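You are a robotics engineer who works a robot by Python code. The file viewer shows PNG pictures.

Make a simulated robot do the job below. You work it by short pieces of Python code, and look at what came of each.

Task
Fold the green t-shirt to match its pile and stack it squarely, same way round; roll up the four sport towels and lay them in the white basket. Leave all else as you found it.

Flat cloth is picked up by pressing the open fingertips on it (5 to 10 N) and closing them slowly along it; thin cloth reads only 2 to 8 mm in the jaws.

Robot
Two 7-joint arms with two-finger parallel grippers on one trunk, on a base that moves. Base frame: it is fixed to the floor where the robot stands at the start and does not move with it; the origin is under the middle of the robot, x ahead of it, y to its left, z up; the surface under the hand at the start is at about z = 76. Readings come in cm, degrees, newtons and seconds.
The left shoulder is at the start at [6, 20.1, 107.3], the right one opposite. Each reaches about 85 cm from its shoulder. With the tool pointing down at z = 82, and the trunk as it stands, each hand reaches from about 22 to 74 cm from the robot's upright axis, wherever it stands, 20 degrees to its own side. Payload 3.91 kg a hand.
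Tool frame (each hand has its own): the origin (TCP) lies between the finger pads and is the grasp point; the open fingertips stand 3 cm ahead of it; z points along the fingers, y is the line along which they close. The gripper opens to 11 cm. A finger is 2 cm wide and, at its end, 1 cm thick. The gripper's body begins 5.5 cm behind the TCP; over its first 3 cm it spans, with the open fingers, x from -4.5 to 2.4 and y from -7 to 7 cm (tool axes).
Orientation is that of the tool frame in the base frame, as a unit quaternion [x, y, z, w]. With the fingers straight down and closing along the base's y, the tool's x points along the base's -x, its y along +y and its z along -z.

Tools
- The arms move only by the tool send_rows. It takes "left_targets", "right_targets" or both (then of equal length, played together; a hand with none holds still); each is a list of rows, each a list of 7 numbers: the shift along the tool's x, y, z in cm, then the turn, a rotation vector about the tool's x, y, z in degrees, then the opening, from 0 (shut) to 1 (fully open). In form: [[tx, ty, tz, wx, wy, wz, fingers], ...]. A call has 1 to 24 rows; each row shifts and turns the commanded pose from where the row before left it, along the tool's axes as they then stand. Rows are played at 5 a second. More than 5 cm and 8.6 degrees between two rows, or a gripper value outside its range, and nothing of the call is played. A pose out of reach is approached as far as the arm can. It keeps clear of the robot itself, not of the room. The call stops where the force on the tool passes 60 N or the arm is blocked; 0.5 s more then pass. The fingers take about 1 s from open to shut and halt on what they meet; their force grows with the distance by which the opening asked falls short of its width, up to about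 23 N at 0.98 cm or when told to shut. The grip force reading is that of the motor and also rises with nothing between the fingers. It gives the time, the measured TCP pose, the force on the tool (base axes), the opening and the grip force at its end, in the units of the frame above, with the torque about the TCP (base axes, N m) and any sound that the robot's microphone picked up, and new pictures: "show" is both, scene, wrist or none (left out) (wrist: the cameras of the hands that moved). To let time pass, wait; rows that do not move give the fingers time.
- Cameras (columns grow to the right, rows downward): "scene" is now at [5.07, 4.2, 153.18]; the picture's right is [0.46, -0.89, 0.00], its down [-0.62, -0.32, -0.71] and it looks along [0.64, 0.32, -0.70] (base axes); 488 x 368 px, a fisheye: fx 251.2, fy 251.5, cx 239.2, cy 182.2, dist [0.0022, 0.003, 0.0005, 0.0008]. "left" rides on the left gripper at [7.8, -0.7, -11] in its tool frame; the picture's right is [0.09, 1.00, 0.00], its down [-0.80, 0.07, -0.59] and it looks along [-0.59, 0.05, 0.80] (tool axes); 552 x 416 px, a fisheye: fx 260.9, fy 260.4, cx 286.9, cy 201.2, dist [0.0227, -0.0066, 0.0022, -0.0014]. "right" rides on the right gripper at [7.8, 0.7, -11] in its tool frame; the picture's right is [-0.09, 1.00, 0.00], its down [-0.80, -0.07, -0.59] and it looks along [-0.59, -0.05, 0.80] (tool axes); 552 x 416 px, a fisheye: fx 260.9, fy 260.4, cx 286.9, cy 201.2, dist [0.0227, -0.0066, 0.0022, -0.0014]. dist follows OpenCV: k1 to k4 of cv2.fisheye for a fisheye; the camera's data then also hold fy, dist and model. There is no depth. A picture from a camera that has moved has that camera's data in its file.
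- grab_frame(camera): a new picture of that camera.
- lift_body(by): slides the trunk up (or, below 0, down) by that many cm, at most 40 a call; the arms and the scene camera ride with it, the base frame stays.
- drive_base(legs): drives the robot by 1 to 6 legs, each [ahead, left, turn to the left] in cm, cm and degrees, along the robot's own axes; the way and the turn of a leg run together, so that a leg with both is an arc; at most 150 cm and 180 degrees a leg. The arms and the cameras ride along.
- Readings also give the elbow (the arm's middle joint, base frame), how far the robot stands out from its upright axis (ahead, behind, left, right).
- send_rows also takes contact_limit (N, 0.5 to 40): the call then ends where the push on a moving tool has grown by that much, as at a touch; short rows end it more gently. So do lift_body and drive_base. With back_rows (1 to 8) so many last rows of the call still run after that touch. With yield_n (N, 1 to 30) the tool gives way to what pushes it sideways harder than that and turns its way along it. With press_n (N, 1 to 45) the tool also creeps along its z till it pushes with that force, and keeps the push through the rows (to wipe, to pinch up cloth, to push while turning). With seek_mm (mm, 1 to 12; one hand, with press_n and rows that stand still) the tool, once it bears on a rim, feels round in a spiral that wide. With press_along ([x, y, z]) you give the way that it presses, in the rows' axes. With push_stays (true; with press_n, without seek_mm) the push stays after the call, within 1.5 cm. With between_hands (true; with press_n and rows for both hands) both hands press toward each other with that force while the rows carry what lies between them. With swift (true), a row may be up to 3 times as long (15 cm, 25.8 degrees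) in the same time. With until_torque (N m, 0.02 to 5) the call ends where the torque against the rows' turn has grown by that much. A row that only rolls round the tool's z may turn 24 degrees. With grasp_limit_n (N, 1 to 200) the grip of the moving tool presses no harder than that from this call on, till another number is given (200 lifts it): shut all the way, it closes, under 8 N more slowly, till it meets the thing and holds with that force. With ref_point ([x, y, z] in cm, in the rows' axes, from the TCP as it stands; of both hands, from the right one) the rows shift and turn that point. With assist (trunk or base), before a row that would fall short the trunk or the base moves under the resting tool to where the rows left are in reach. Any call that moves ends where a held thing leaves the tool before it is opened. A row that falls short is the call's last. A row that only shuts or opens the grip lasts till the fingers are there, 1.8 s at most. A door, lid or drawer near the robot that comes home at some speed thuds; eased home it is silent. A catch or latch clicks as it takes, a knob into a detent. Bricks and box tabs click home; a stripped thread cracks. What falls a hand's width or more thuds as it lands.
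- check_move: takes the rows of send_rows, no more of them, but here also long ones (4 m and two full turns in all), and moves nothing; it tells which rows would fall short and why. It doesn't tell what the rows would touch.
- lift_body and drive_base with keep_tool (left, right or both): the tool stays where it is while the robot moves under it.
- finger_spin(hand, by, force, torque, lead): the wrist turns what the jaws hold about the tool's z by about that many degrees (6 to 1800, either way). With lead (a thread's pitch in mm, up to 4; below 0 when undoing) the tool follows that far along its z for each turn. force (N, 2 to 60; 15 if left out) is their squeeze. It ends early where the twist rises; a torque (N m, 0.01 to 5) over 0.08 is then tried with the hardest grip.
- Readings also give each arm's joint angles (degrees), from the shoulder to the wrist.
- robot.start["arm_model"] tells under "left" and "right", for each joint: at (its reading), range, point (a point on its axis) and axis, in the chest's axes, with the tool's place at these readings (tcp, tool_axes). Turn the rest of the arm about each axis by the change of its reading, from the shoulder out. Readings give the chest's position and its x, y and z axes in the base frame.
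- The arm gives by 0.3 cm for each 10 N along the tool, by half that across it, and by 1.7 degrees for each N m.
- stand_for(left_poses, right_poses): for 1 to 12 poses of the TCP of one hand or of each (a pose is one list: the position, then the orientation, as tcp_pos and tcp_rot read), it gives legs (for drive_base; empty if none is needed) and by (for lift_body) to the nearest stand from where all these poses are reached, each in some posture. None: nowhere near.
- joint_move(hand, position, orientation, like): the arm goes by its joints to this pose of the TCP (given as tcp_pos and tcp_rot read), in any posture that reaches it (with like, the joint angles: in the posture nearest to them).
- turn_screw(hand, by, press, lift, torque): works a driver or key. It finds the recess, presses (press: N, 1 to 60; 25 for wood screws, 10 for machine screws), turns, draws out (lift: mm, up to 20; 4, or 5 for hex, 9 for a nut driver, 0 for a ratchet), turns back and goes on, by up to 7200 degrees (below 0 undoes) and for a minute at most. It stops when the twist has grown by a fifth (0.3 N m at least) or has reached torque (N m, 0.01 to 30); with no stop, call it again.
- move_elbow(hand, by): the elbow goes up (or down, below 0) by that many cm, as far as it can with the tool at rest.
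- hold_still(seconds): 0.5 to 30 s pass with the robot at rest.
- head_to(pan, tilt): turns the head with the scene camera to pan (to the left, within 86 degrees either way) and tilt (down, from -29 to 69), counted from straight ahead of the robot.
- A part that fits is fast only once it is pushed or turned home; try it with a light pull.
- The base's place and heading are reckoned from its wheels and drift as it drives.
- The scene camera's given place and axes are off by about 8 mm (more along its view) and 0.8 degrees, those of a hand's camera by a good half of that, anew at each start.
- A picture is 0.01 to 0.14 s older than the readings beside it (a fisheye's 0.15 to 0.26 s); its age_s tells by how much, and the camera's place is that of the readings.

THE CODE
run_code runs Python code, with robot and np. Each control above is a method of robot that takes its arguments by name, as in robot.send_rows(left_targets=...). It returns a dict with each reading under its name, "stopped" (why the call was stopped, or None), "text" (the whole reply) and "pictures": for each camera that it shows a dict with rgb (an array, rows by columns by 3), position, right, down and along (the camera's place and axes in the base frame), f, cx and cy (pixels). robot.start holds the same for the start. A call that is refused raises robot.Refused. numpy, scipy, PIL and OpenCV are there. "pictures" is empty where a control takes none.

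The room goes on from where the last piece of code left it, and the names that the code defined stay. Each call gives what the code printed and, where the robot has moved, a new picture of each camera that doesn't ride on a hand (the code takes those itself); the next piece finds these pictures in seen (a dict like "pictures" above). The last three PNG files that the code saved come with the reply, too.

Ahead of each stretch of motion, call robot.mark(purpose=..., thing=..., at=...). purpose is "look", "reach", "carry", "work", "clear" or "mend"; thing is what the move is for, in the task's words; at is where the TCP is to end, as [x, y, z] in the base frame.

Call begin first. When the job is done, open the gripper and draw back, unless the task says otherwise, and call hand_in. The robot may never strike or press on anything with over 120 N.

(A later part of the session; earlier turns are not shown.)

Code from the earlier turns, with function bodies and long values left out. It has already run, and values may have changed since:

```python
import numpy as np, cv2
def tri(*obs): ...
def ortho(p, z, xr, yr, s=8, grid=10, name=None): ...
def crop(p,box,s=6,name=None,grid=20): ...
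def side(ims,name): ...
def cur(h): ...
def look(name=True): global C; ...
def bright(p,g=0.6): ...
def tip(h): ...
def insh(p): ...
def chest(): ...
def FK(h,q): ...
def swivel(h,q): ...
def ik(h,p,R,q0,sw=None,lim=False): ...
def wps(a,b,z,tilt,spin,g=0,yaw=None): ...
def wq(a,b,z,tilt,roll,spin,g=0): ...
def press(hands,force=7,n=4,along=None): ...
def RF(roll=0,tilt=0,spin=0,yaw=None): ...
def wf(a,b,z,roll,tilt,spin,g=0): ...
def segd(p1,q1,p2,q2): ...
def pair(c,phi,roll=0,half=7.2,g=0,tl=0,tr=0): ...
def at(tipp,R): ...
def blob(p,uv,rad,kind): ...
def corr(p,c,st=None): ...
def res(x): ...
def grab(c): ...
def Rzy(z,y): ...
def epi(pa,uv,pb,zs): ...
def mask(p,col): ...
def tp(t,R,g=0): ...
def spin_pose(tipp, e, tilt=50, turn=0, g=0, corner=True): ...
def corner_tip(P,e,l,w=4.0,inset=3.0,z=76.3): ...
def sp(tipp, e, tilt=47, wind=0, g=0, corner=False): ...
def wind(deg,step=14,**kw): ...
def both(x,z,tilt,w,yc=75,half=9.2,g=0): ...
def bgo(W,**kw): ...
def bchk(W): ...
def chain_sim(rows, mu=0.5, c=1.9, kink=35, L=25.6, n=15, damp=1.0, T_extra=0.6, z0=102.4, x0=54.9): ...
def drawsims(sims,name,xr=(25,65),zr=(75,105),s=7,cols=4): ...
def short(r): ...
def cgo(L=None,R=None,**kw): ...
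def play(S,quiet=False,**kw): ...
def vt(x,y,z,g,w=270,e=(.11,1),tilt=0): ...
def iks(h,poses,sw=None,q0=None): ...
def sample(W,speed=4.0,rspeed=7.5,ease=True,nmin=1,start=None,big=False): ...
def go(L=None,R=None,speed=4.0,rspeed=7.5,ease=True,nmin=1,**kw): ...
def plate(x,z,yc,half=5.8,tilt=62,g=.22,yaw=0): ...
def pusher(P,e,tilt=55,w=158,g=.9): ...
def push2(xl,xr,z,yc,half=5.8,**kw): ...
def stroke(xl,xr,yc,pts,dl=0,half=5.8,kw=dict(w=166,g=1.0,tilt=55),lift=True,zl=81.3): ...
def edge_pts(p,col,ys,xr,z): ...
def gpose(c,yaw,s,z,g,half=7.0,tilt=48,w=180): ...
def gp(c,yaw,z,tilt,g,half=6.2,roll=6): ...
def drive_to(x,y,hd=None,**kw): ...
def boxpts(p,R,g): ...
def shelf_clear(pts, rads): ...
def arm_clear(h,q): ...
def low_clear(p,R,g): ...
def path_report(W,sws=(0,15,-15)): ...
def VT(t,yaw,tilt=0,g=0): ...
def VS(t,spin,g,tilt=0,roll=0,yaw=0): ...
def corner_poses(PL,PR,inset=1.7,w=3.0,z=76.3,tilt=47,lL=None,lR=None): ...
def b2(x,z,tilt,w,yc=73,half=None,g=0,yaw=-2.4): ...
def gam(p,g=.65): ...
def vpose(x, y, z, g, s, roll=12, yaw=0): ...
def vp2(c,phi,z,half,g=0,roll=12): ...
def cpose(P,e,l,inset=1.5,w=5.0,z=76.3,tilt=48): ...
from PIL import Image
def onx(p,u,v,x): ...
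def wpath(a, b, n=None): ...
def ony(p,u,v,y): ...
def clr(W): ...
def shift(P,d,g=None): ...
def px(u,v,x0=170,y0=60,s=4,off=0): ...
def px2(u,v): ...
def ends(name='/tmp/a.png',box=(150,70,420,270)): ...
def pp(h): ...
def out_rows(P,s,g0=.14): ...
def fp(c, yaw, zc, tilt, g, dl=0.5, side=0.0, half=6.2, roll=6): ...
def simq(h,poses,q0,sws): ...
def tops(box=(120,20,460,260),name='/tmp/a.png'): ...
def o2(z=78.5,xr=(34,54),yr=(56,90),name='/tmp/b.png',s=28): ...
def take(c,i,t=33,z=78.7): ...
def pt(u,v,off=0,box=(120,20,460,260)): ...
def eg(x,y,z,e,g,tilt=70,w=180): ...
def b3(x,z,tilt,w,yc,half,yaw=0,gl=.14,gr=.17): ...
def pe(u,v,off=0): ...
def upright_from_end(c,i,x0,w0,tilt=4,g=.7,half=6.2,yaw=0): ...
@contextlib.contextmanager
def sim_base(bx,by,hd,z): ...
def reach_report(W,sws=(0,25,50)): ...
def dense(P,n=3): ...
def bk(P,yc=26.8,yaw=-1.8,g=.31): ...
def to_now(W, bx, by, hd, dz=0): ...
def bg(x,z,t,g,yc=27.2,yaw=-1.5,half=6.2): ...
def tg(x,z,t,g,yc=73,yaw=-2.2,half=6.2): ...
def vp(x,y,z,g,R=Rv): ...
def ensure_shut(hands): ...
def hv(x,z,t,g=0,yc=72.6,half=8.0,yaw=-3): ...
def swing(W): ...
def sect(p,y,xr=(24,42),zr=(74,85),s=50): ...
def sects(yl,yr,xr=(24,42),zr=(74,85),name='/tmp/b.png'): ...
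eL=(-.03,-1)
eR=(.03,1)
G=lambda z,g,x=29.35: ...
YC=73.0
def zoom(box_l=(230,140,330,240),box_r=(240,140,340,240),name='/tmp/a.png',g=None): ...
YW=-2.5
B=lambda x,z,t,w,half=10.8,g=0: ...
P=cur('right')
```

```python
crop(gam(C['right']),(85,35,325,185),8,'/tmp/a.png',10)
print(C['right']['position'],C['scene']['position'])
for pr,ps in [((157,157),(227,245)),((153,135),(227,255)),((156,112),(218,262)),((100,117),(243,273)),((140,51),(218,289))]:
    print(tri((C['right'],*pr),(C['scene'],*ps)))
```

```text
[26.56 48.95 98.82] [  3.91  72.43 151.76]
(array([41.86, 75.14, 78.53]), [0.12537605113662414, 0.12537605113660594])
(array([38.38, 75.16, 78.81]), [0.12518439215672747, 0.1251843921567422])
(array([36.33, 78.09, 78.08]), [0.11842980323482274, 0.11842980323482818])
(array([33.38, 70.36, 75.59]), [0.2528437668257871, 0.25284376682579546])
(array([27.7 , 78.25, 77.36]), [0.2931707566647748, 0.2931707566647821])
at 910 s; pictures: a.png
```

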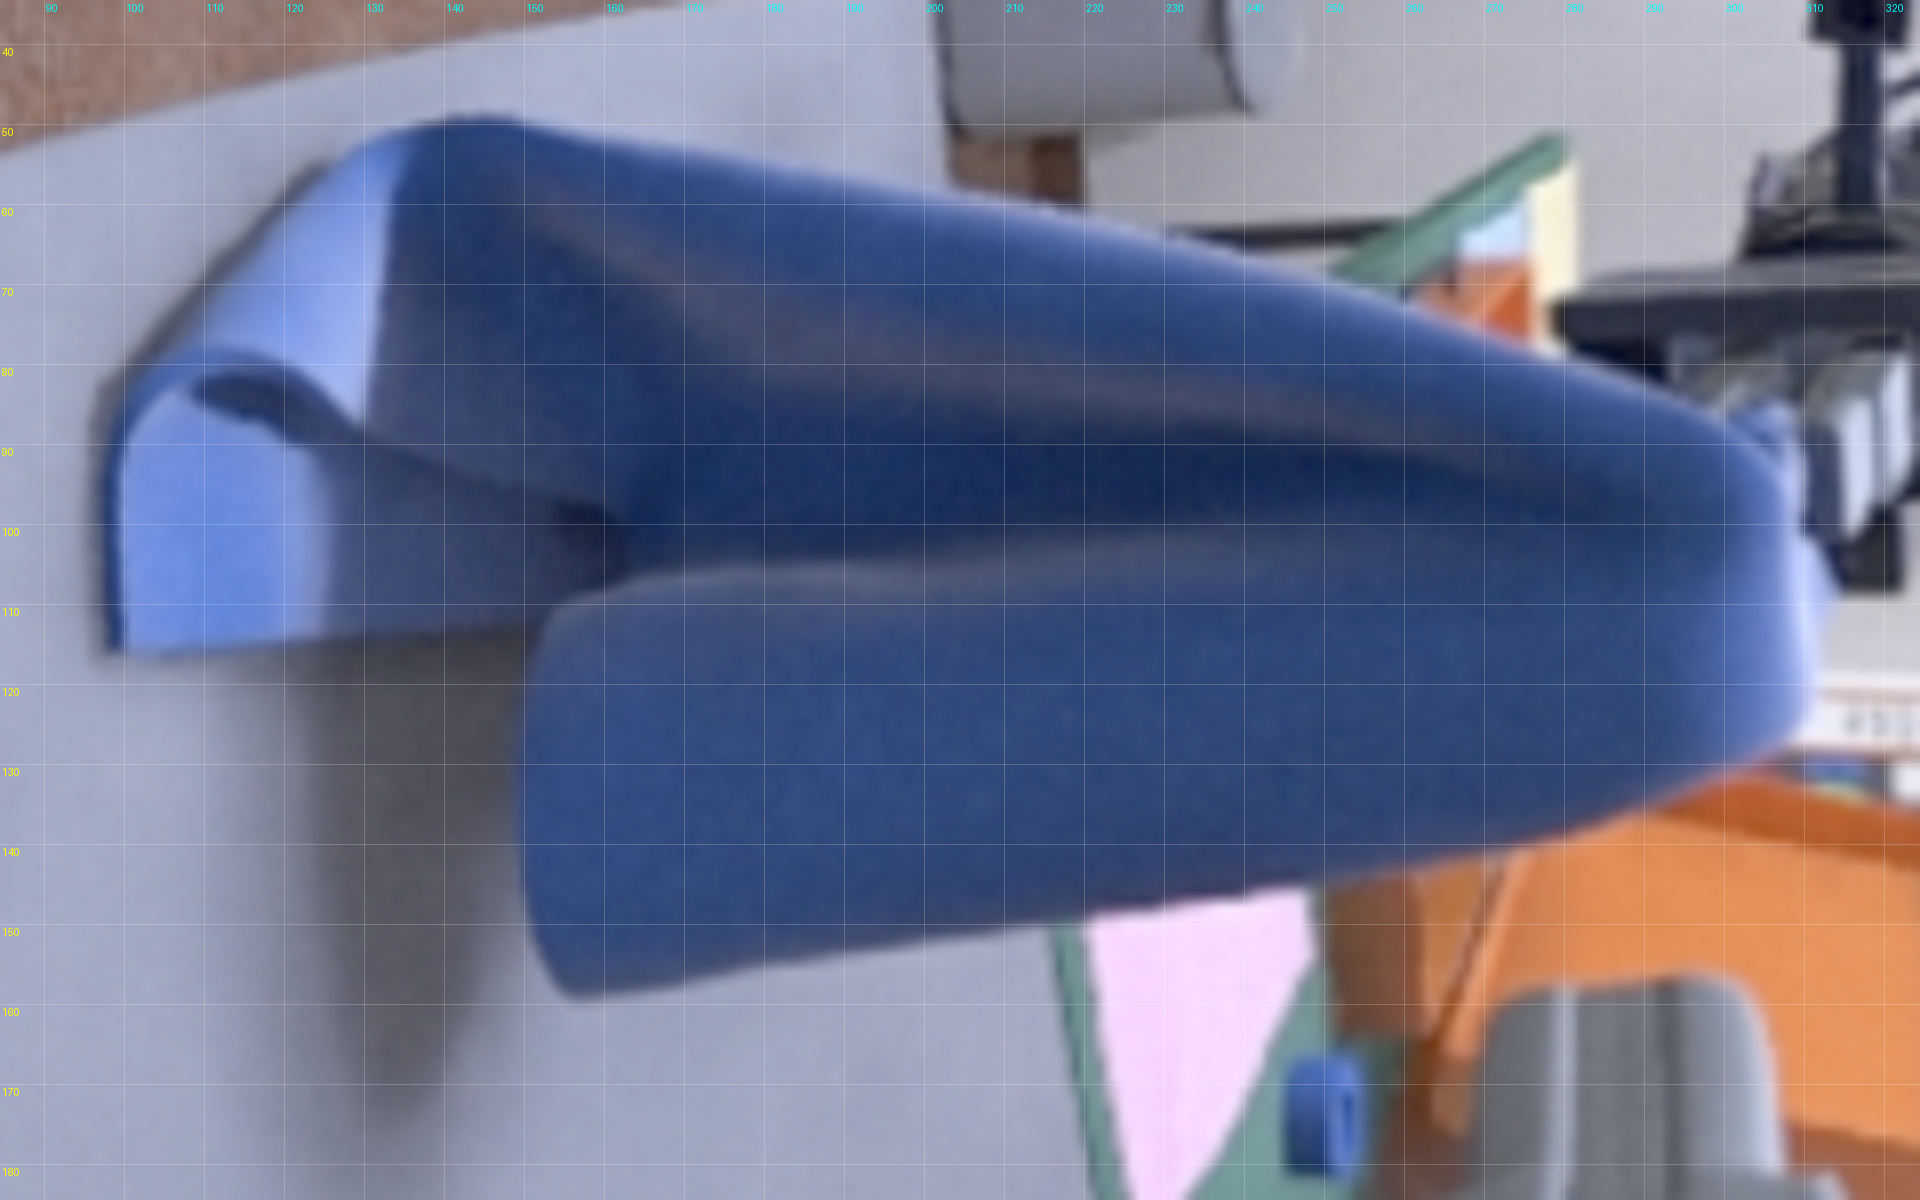

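```python
robot.mark(purpose='mend',thing='blue sport towel',at=[39.4,75,82])
e0=(0,1)
W=[sp((37.5,64,92),e0,74,40,.4),sp((39.4,69,84),e0,63,0,.68),sp((39.4,72.5,82),e0,62,0,.68)]
cgo(R=W,rspeed=14)
look(); side([sect(C['right'],76.2,(28,48),(74,92),45),crop(gam(C['scene']),(170,205,270,300),9,None,10)],'/tmp/b.png')
```

```text
t 912.3 stopped: None
left [36.59 86.22 97.77] z [-0.05 -0.99 -0.1 ] y [ 0.09  0.1  -0.99] F [-3.7, 2.1, -0.6] open 0.8 gf 17.7 elb [19.0, 118.7, 122.1] q [55.0, 46.7, 36.0, 110.5, 35.5, 64.6, -53.0]
right [39.44 69.9  83.41] z [-0.    0.89 -0.47] y [-1. -0.  0.] F [0.1, 0.1, -0.3] open 7.49 gf 0.1 elb [26.7, 29.0, 110.3] q [38.0, 72.0, 40.9, 104.9, 1.6, 25.5, -110.4]
["right joints allow a turn about the tool's z of: [330.0, -110.0]"]
at 912 s; pictures: scene, b.png
```

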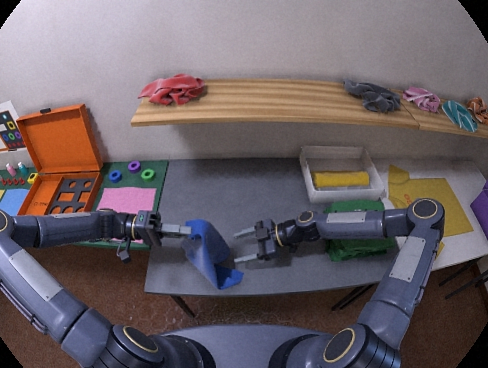

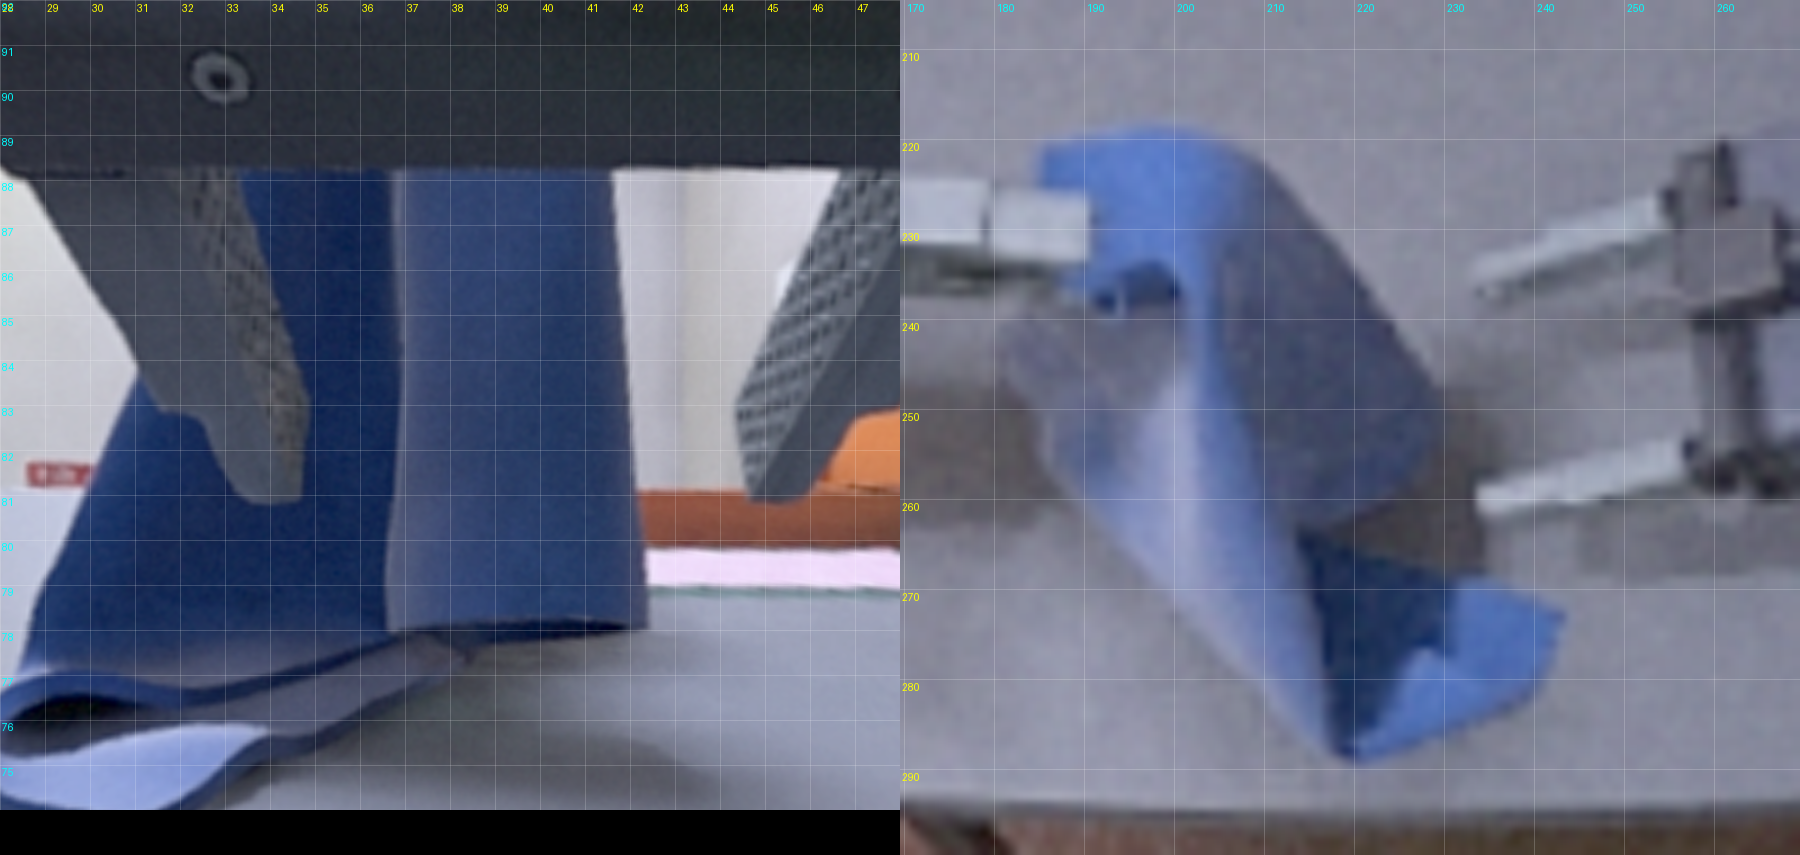

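```python
G=lambda g: sp((39.45,78.0,80.3),e0,62,0,g)
cgo(R=[G(.66)],speed=2)
play({'right':[G(g) for g in (.5,.36,.22,.1,0,0,0)]}); ensure_shut(['right'])
look(); side([sect(C['right'],76.2,(30,48),(74,92),45),crop(gam(C['scene']),(170,205,270,300),9,None,10)],'/tmp/b.png')
```

```text
t 913.7 stopped: None
left [36.59 86.24 97.76] z [-0.05 -0.99 -0.1 ] y [ 0.09  0.1  -0.99] F [-3.8, 2.2, -0.4] open 0.8 gf 17.6 elb [19.0, 118.7, 122.1] q [55.0, 46.7, 36.0, 110.5, 35.5, 64.6, -53.0]
right [39.39 75.34 81.66] z [-0.    0.88 -0.47] y [-1. -0. -0.] F [0.1, -0.1, -0.5] open 7.17 gf 0.0 elb [29.9, 32.61, 108.2] q [30.8, 77.7, 39.9, 103.0, 1.3, 18.5, -108.5]
["right joints allow a turn about the tool's z of: [330.0, -120.0]"]
t 925.2 stopped: None
left [36.6  86.24 97.76] z [-0.05 -0.99 -0.1 ] y [ 0.09  0.1  -0.99] F [-3.8, 2.3, -0.7] open 0.8 gf 18.1 elb [19.0, 118.7, 122.1] q [55.0, 46.7, 36.0, 110.5, 35.5, 64.6, -53.0]
right [39.49 75.32 81.76] z [ 0.01  0.88 -0.47] y [-1.  0. -0.] F [0.0, 0.1, -0.2] open 0.86 gf 14.2 elb [29.8, 32.5, 108.1] q [31.2, 77.8, 40.2, 103.1, 1.3, 18.2, -108.6]
["right joints allow a turn about the tool's z of: [330.0, -120.0]"]
reshut right 14.0 0.86
at 929 s; pictures: scene, b.png
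```

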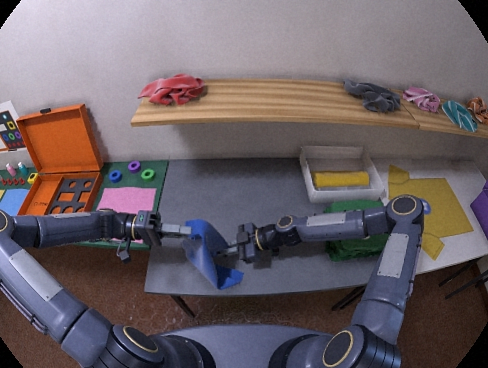

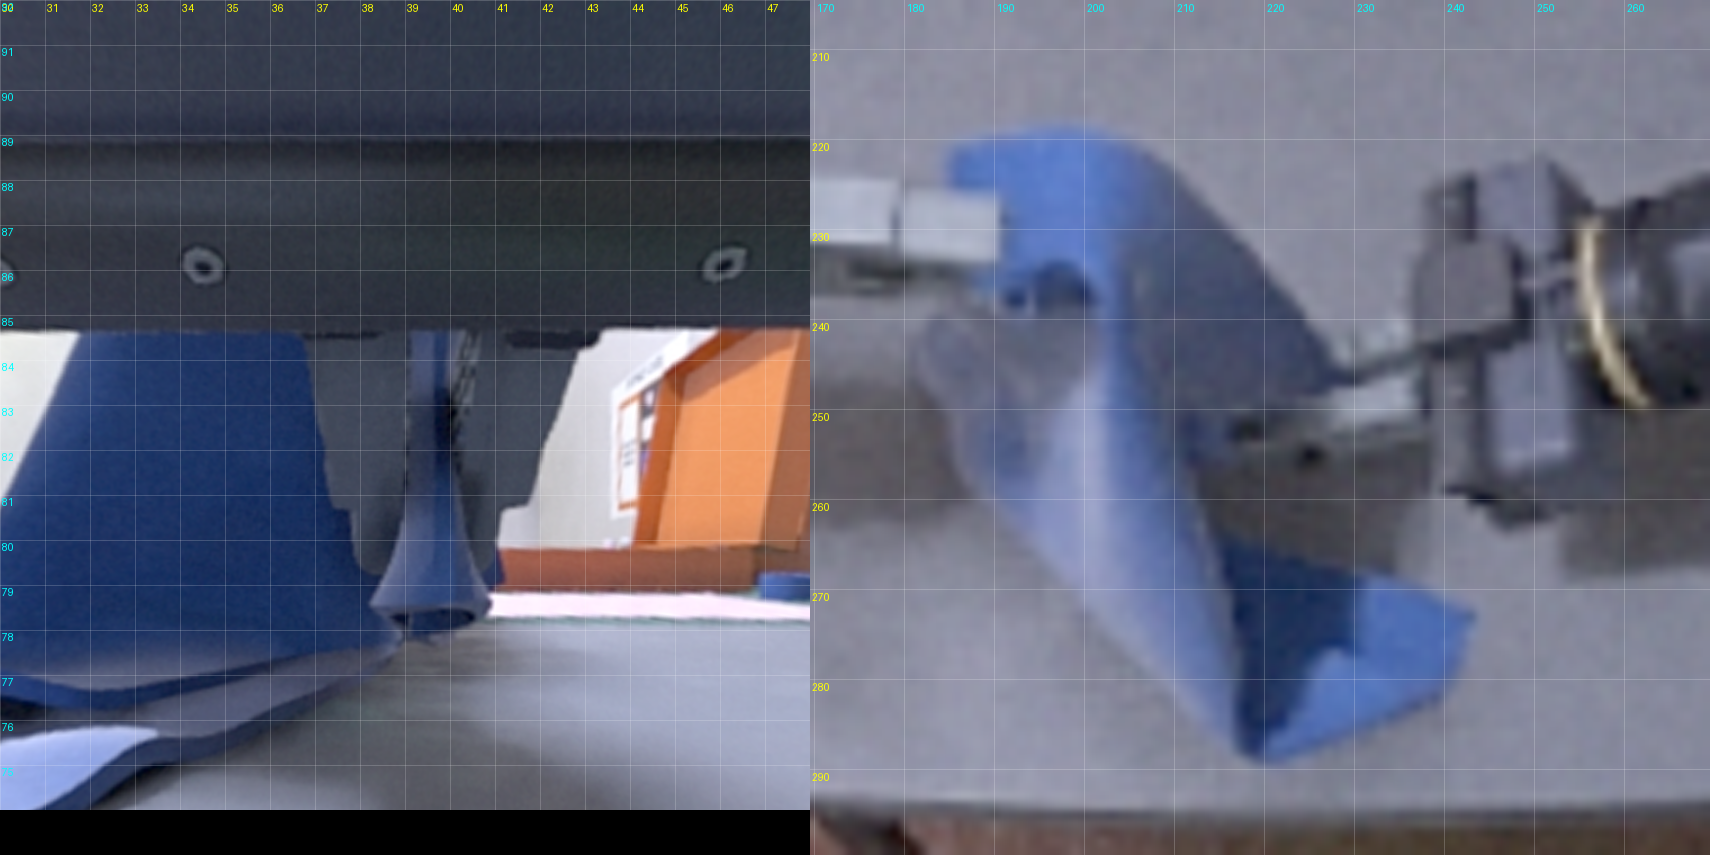

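```python
pl=np.array([36.3,83.3,97.3]); W=[]
for a,r,x,t in ((52,18.2,38.8,50),(35,18.8,37.7,37),(18,19.5,36.6,25),(2,20.0,35.6,18)):
    a=np.radians(a); P=np.array([x,pl[1]-r*np.cos(a),pl[2]-r*np.sin(a)]); z=np.array([0,np.sin(np.radians(t)),-np.cos(np.radians(t))])
    W.append(sp(P+1.4*z,(.02,1),t,0,0))
cgo(R=W,speed=3)
look(); side([Image.fromarray(gam(C['left'])['rgb']).resize((966,728),Image.BICUBIC),Image.fromarray(gam(C['right'])['rgb']).resize((966,728),Image.BICUBIC)],'/tmp/a.png')
crop(gam(C['scene']),(160,190,320,300),8,'/tmp/b.png',10)
```

```text
t 932.7 stopped: None
left [36.57 86.13 97.77] z [-0.05 -0.99 -0.1 ] y [ 0.09  0.09 -0.99] F [-4.1, -2.2, 0.2] open 0.8 gf 17.9 elb [19.1, 118.6, 122.0] q [54.8, 46.9, 36.0, 110.4, 35.5, 64.6, -52.9]
right [35.65 62.93 98.13] z [ 0.01  0.31 -0.95] y [-1.    0.02 -0.  ] F [1.2, 4.3, -0.3] open 0.86 gf 14.2 elb [15.1, 42.9, 137.1] q [-9.0, 23.2, 7.7, 115.1, -7.4, 43.0, -69.8]
["right joints allow a turn about the tool's z of: [300.0, -150.0]"]
at 934 s; pictures: scene, a.png, b.png
```

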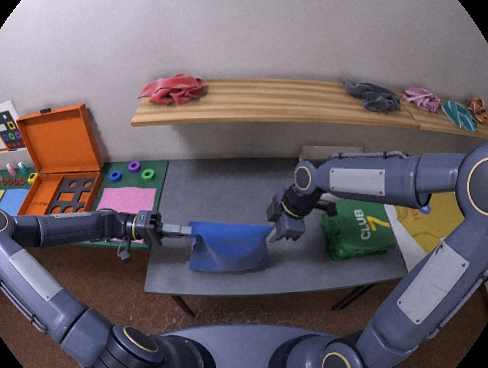

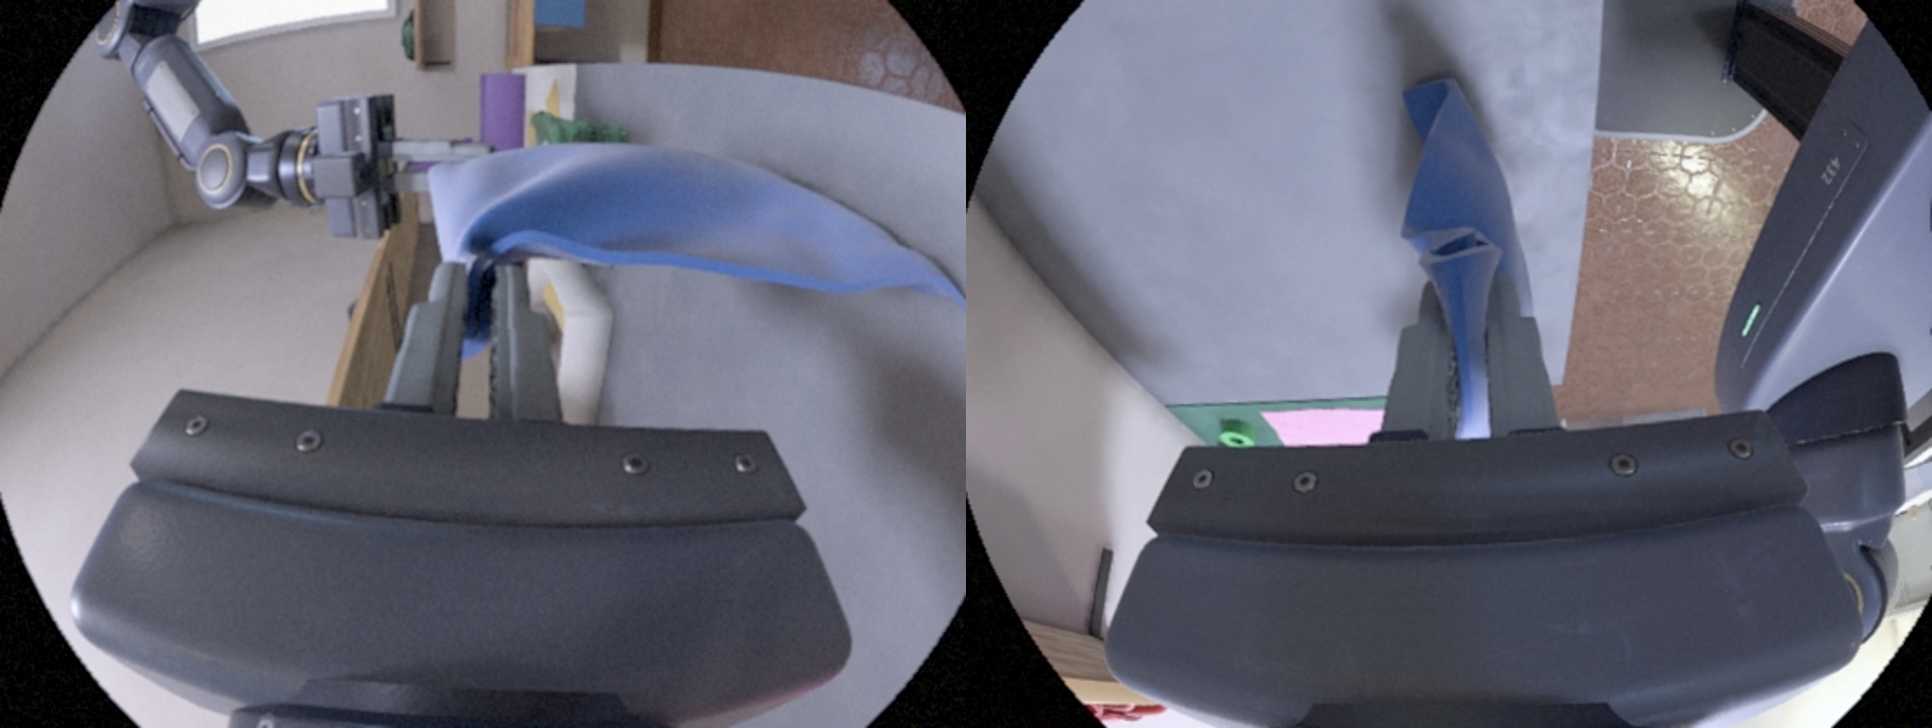

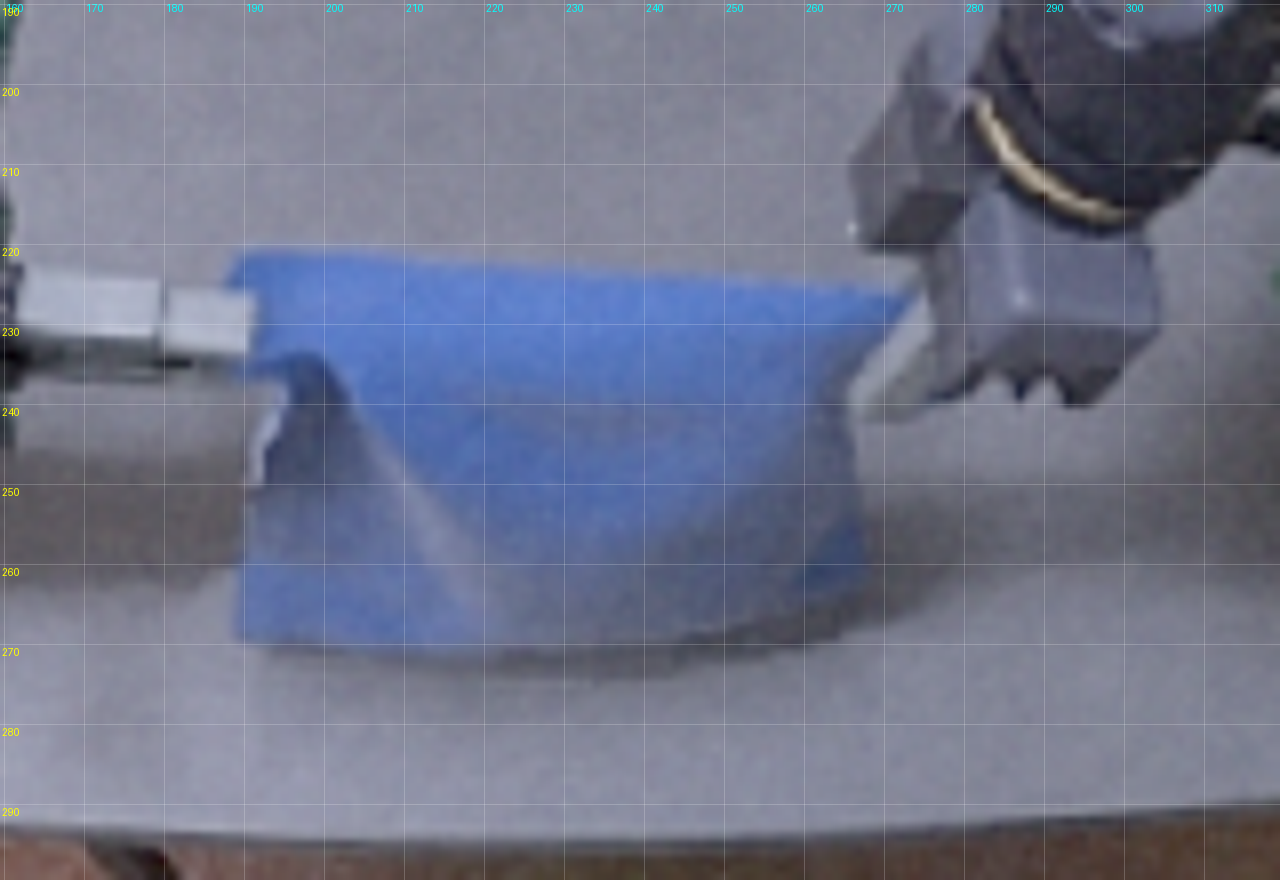

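```python
def LR(x,z,tl,tr=18,d=19.7,zr=-.6):
    L=b2(x-.47,z,tl,85,73.0,10.6,0,-2.5)[0]
    P=np.array([x-.6,83.6-d-.2,z+zr]); zz=np.array([0,np.sin(np.radians(tr)),-np.cos(np.radians(tr))])
    return (L,sp(P+1.4*zz,(.03,1),tr,0,0))
W1=[LR(42,98,84),LR(49.5,98,84)]
SW=[LR(44.5,95.8,82),LR(40.6,91.6,77,20),LR(37.5,87,71,23,zr=-.3),LR(35.1,83.2,63,26,zr=0),LR(33.7,80.5,56,29,zr=.3),LR(33,79,52,30,zr=.4)]
clr(W1+SW); print(bchk(W1+SW)['text'])
bgo(W1); swing(SW)
look(); sects(85.3,61.3,(25,43)); ortho(gam(C['scene']),78,(22,56),(52,94),22,2,'/tmp/o.png')
```

```text
[91.7, 103.4] [16.5, 13.2]
[91.7, 103.4] [9.6, 6.1]
[89.9, 101.2] [14.9, 11.6]
[86.5, 96.9] [19.9, 17.1]
[82.9, 92.3] [24.5, 22.1]
[80.5, 88.2] [28.1, 26.2]
[79.1, 85.1] [30.4, 28.8]
[78.4, 83.4] [31.7, 30.3]
every row is in reach
every row is in reach
t 935.6 stopped: None
left [50.04 86.22 98.27] z [-0.04 -0.99 -0.11] y [ 0.09  0.1  -0.99] F [-4.2, -0.9, 0.4] open 0.8 gf 17.9 elb [26.2, 115.3, 118.0] q [41.1, 57.3, 34.1, 81.4, 33.9, 72.1, -38.8]
right [48.75 63.22 98.98] z [ 0.    0.3  -0.95] y [-1.    0.03  0.  ] F [1.1, 3.1, -0.4] open 0.86 gf 13.5 elb [23.2, 45.0, 132.8] q [-7.7, 39.3, 7.3, 85.6, -8.1, 56.4, -72.6]
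["left joints allow a turn about the tool's z of: [190.0, -230.0]", "right joints allow a turn about the tool's z of: [290.0, -130.0]"]
t 937.7 stopped: None
left [33.53 85.54 80.7 ] z [-0.04 -0.79 -0.61] y [ 0.11  0.6  -0.79] F [-2.7, -1.9, 1.1] open 0.8 gf 17.8 elb [24.7, 116.0, 119.4] q [43.4, 54.1, 20.5, 115.8, 22.9, 30.5, -55.1]
right [32.53 63.07 80.67] z [ 0.01  0.5  -0.87] y [-1.    0.03  0.  ] F [1.0, 3.8, -0.4] open 0.86 gf 13.7 elb [26.8, 37.2, 125.0] q [15.4, 50.5, 14.8, 123.1, -9.1, 8.7, -87.4]
["left joints allow a turn about the tool's z of: [190.0, -260.0]", "right joints allow a turn about the tool's z of: [340.0, -140.0]"]
at 938 s; pictures: scene, b.png, o.png
```

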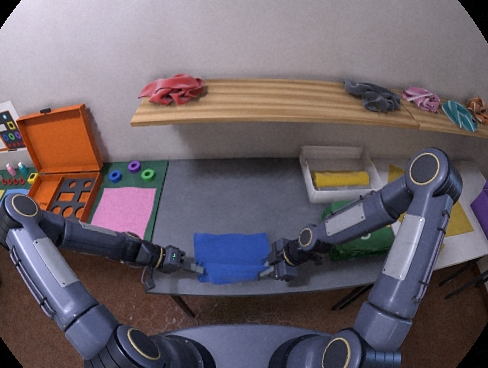

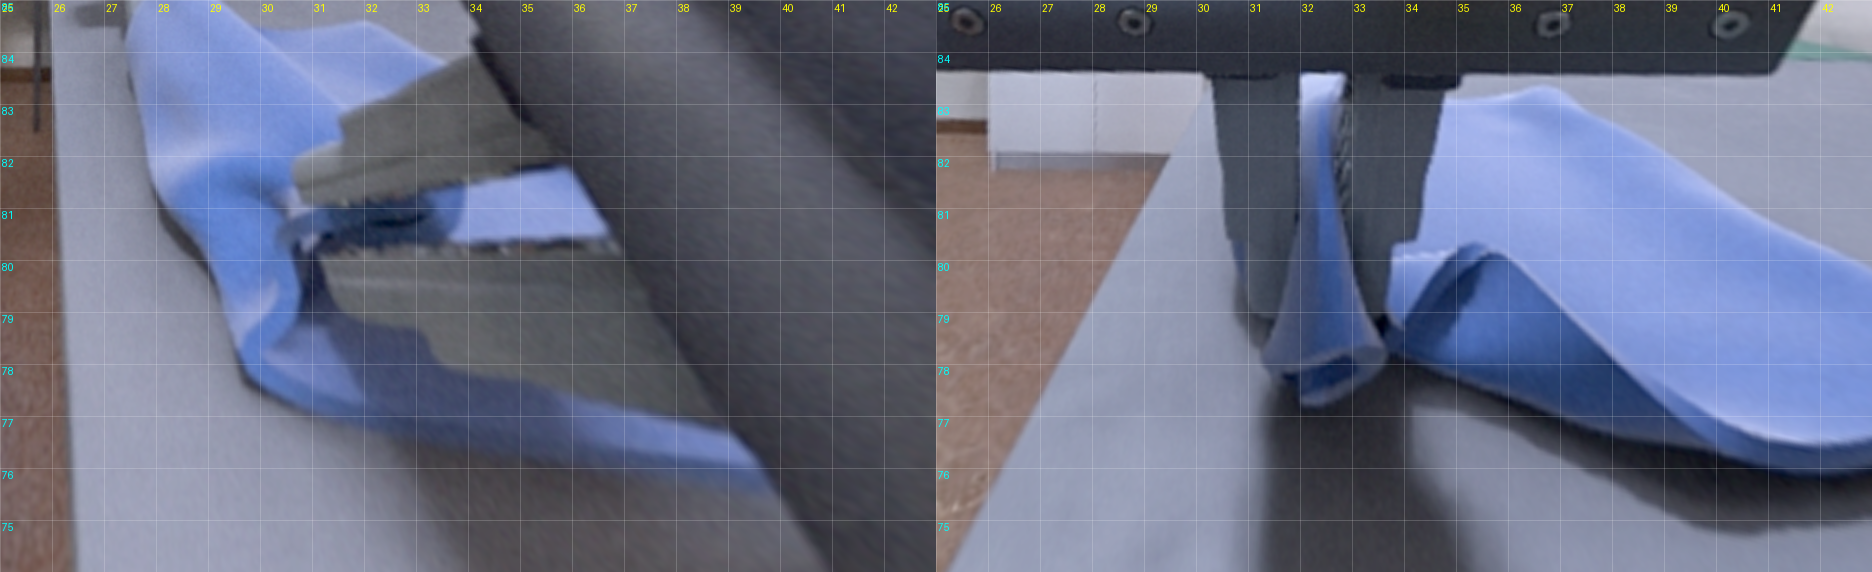

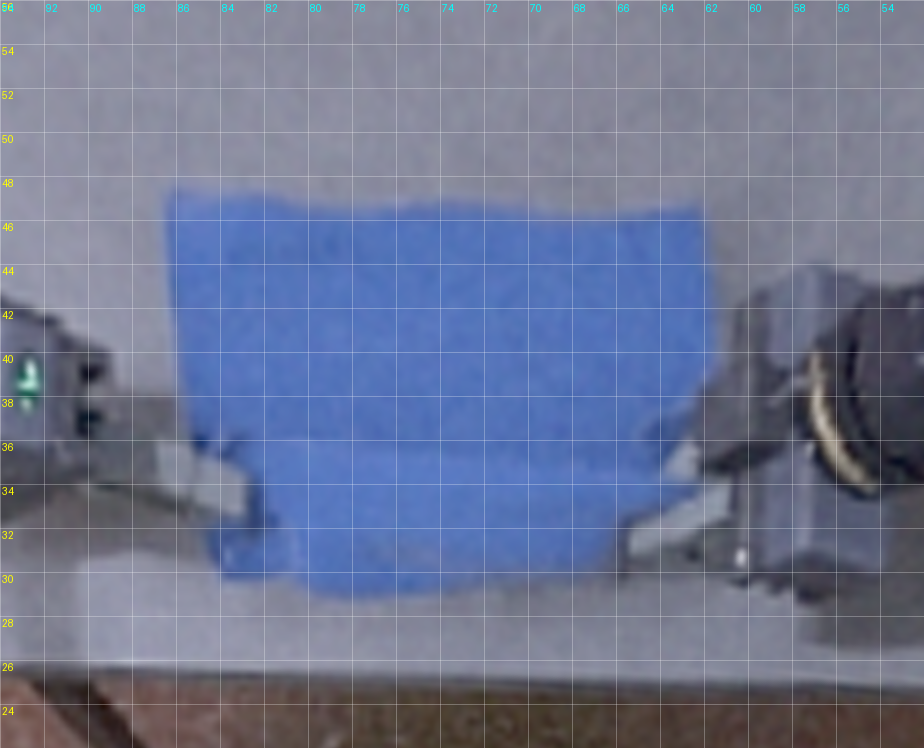

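```python
P=cur('right')
cgo(R=[shift(P,(0,0,0),.3),shift(P,(0,-.1,.1),.6),sp((32.5,62.8,80),eR,40,0,.68),sp((32.5,61.6,81.5),eR,49,0,.68)],nmin=7,ease=False)
look(); sects(85.3,61.3,(25,43)); ortho(gam(C['scene']),78,(22,56),(52,94),22,2,'/tmp/o.png')
```

```text
t 939.7 stopped: None
left [33.55 85.71 80.71] z [-0.03 -0.79 -0.61] y [ 0.11  0.61 -0.79] F [-2.4, 1.8, 0.0] open 0.77 gf 16.8 elb [24.6, 116.1, 119.5] q [43.7, 54.0, 20.5, 115.9, 22.8, 30.2, -55.5]
right [32.41 59.15 83.41] z [ 0.03  0.76 -0.65] y [-1.    0.03 -0.  ] F [0.4, 0.2, 0.1] open 7.52 gf 0.1 elb [18.9, 24.8, 118.2] q [50.3, 55.1, 37.1, 120.5, -7.9, 23.9, -106.5]
["right joints allow a turn about the tool's z of: [340.0, -120.0]"]
at 940 s; pictures: scene, b.png, o.png
```

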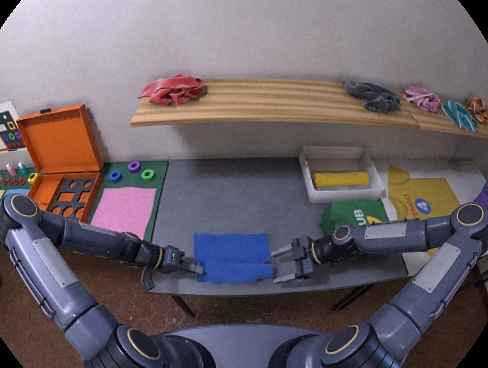

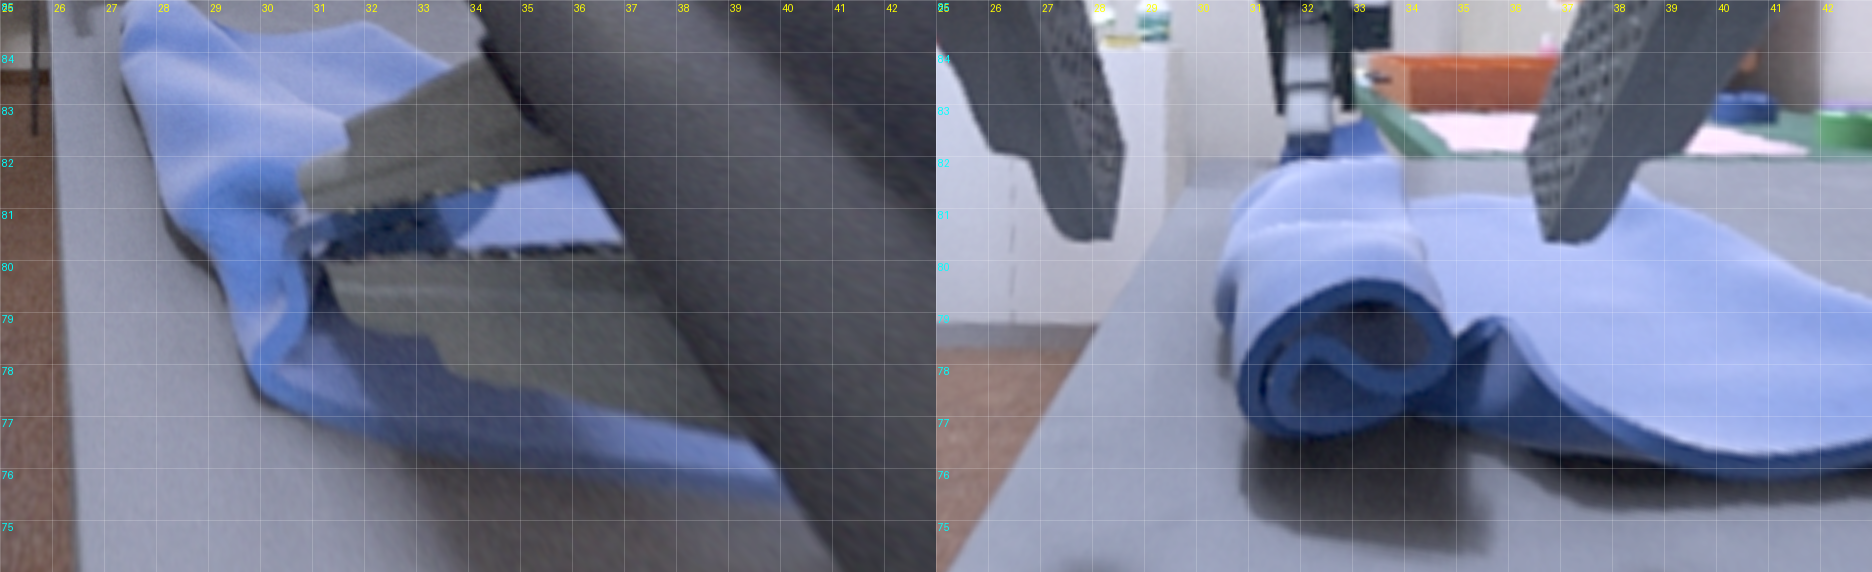

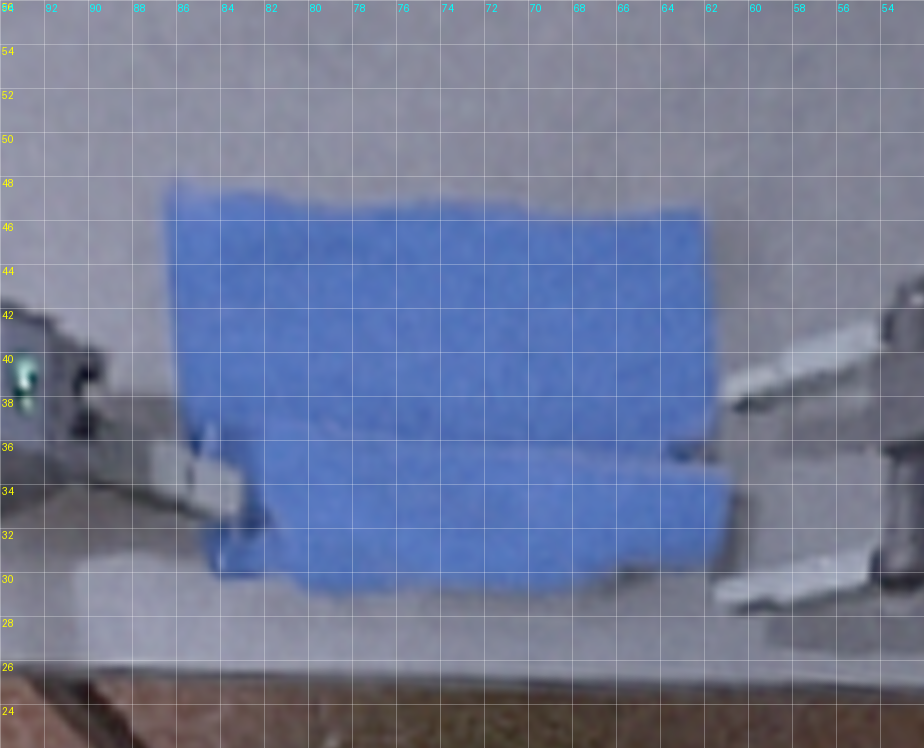

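```python
robot.mark(purpose='work',thing='blue sport towel',at=[32.2,60.5,79.3])
G=lambda z,g,x=32.65: sp((x,62.9,z),eR,49,0,g)
cgo(R=[sp((32.65,62.3,80.4),eR,49,0,.46),G(78.8,.44),G(77.35,.44)],speed=1.5)
play({'right':[G(77.35,g,x) for g,x in ((.33,32.4),(.22,32.2),(.1,32.1),(0,32.1),(0,32.1),(0,32.1))]})
look(); sects(85.3,61.3,(25,43)); ortho(gam(C['scene']),78,(22,56),(52,94),22,2,'/tmp/o.png')
```

```text
t 941.0 stopped: None
left [33.55 85.7  80.71] z [-0.03 -0.79 -0.61] y [ 0.11  0.61 -0.79] F [-2.5, 1.8, 0.0] open 0.77 gf 17.7 elb [24.6, 116.1, 119.5] q [43.7, 54.0, 20.5, 115.9, 22.8, 30.2, -55.5]
right [32.53 60.66 79.32] z [ 0.02  0.76 -0.65] y [-1.    0.03 -0.  ] F [0.4, 0.1, 0.1] open 4.93 gf 0.0 elb [21.4, 25.1, 114.3] q [47.8, 62.6, 33.1, 117.7, -10.5, 19.2, -107.3]
["right joints allow a turn about the tool's z of: [350.0, -110.0]"]
t 942.6 stopped: None
left [33.55 85.7  80.71] z [-0.03 -0.79 -0.61] y [ 0.11  0.61 -0.79] F [-2.4, 1.7, 0.0] open 0.77 gf 17.5 elb [24.6, 116.1, 119.5] q [43.7, 54.0, 20.5, 115.9, 22.8, 30.2, -55.5]
right [32.08 60.67 79.33] z [ 0.02  0.75 -0.66] y [-1.    0.03  0.  ] F [0.2, 0.2, 0.0] open 0.96 gf 22.1 elb [21.3, 25.1, 114.5] q [47.7, 62.2, 32.8, 118.6, -10.6, 18.5, -107.0]
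["right joints allow a turn about the tool's z of: [350.0, -110.0]"]
at 943 s; pictures: scene, b.png, o.png
```

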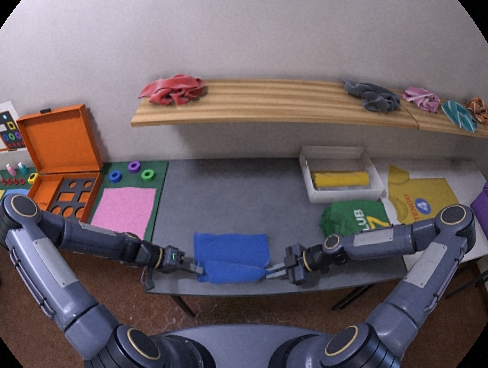

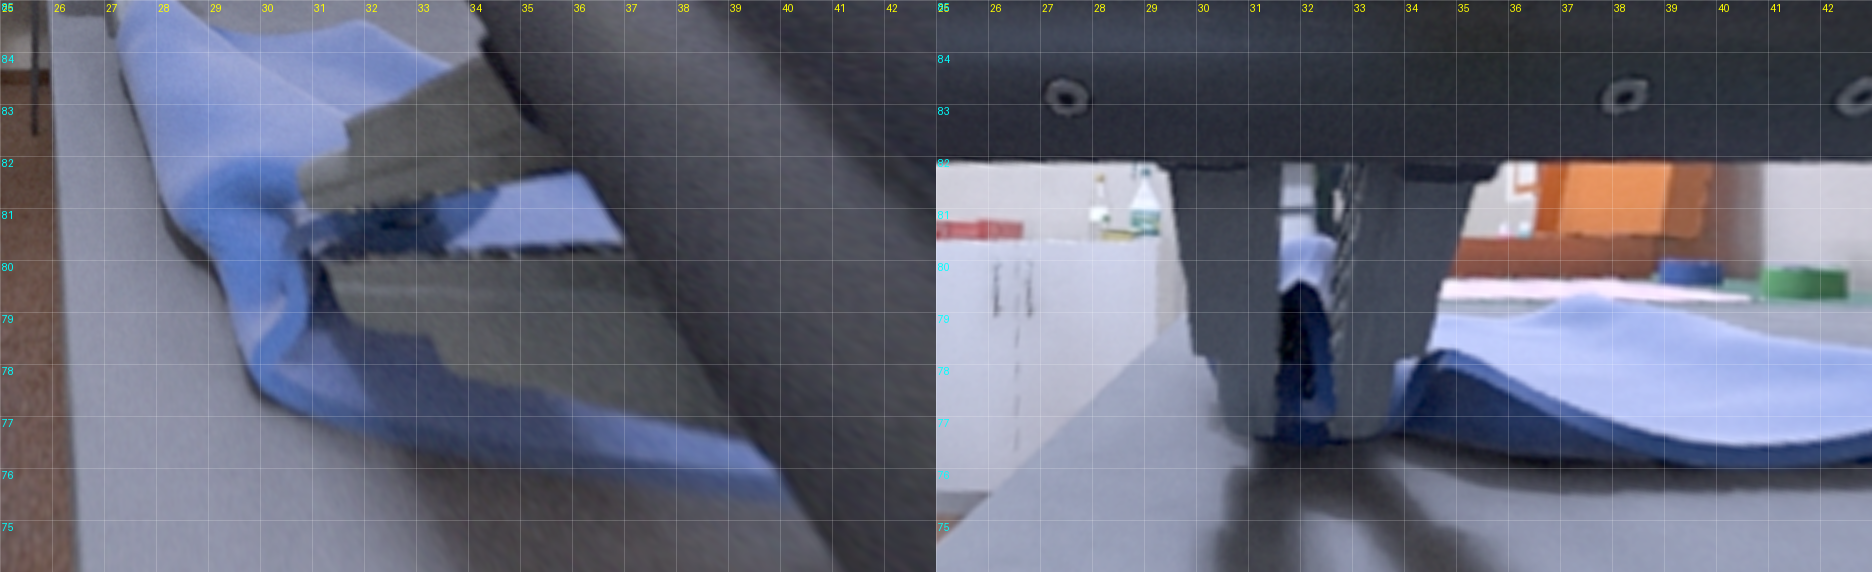

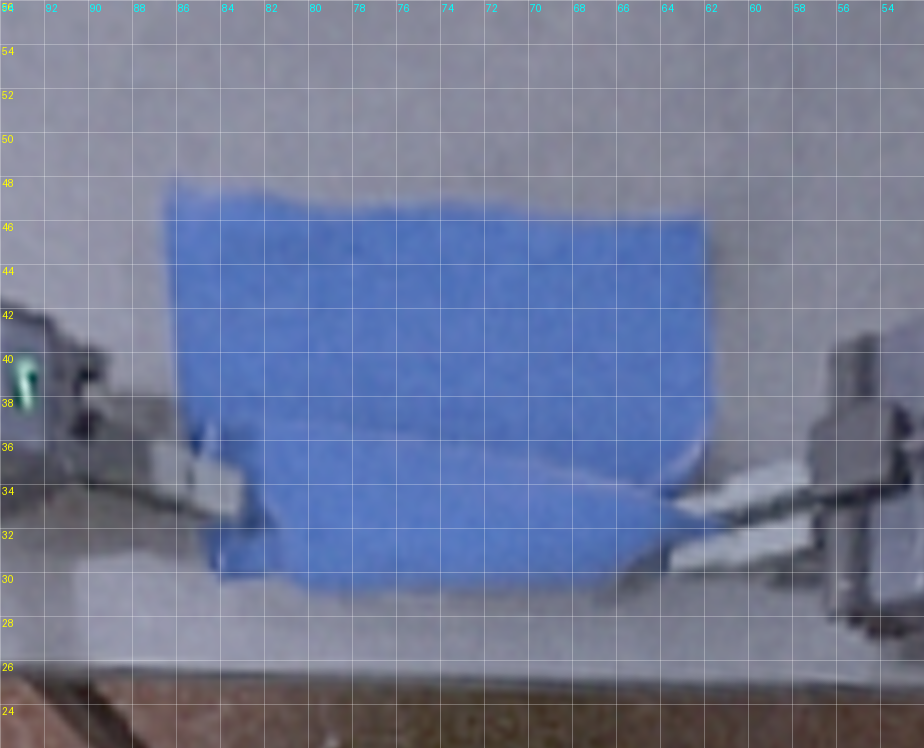

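```python
robot.mark(purpose='work',thing='blue sport towel',at=[33,86,81])
P=cur('left')
O=[shift(P,(0,0,.1),.15),shift(P,(0,0,.1),.15),shift(P,(.03,.9,.3),.16),shift(P,(.08,2.2,.7),.16),shift(P,(.12,3.8,1.3),.18),shift(P,(.15,5,2.2),.25)]
cgo(L=O,speed=1.6,ease=False)
cgo(L=[sp((33.4,87,82.4),eL,49,40,.5),sp((33.3,84.8,81.6),eL,49,0,.7)],rspeed=16)
look(); sects(85.0,61.3,(25,43)); ortho(gam(C['scene']),78,(22,56),(52,94),22,2,'/tmp/o.png')
```

```text
t 944.0 stopped: None
left [33.69 90.7  82.86] z [-0.03 -0.79 -0.62] y [ 0.11  0.61 -0.78] F [-2.3, 1.8, -0.3] open 2.78 gf 0.1 elb [21.8, 116.7, 122.5] q [47.2, 47.5, 18.6, 113.7, 20.5, 40.0, -55.2]
right [32.09 60.67 79.33] z [ 0.02  0.75 -0.66] y [-1.    0.03  0.  ] F [0.1, 0.2, 0.0] open 0.96 gf 22.2 elb [21.3, 25.1, 114.5] q [47.7, 62.2, 32.8, 118.6, -10.6, 18.5, -107.0]
["left joints allow a turn about the tool's z of: [190.0, -260.0]"]
t 945.7 stopped: None
left [33.38 87.06 83.6 ] z [-0.03 -0.75 -0.66] y [ 1.   -0.04  0.  ] F [-2.0, 2.0, 0.1] open 7.74 gf 0.1 elb [19.7, 119.9, 118.9] q [56.7, 52.5, 38.1, 118.8, -7.5, 29.9, -110.4]
right [32.08 60.68 79.34] z [ 0.02  0.75 -0.66] y [-1.    0.03  0.  ] F [0.1, 0.1, -0.1] open 0.96 gf 21.9 elb [21.3, 25.2, 114.5] q [47.7, 62.2, 32.8, 118.6, -10.6, 18.5, -107.0]
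["left joints allow a turn about the tool's z of: [110.0, -350.0]"]
at 946 s; pictures: scene, b.png, o.png
```

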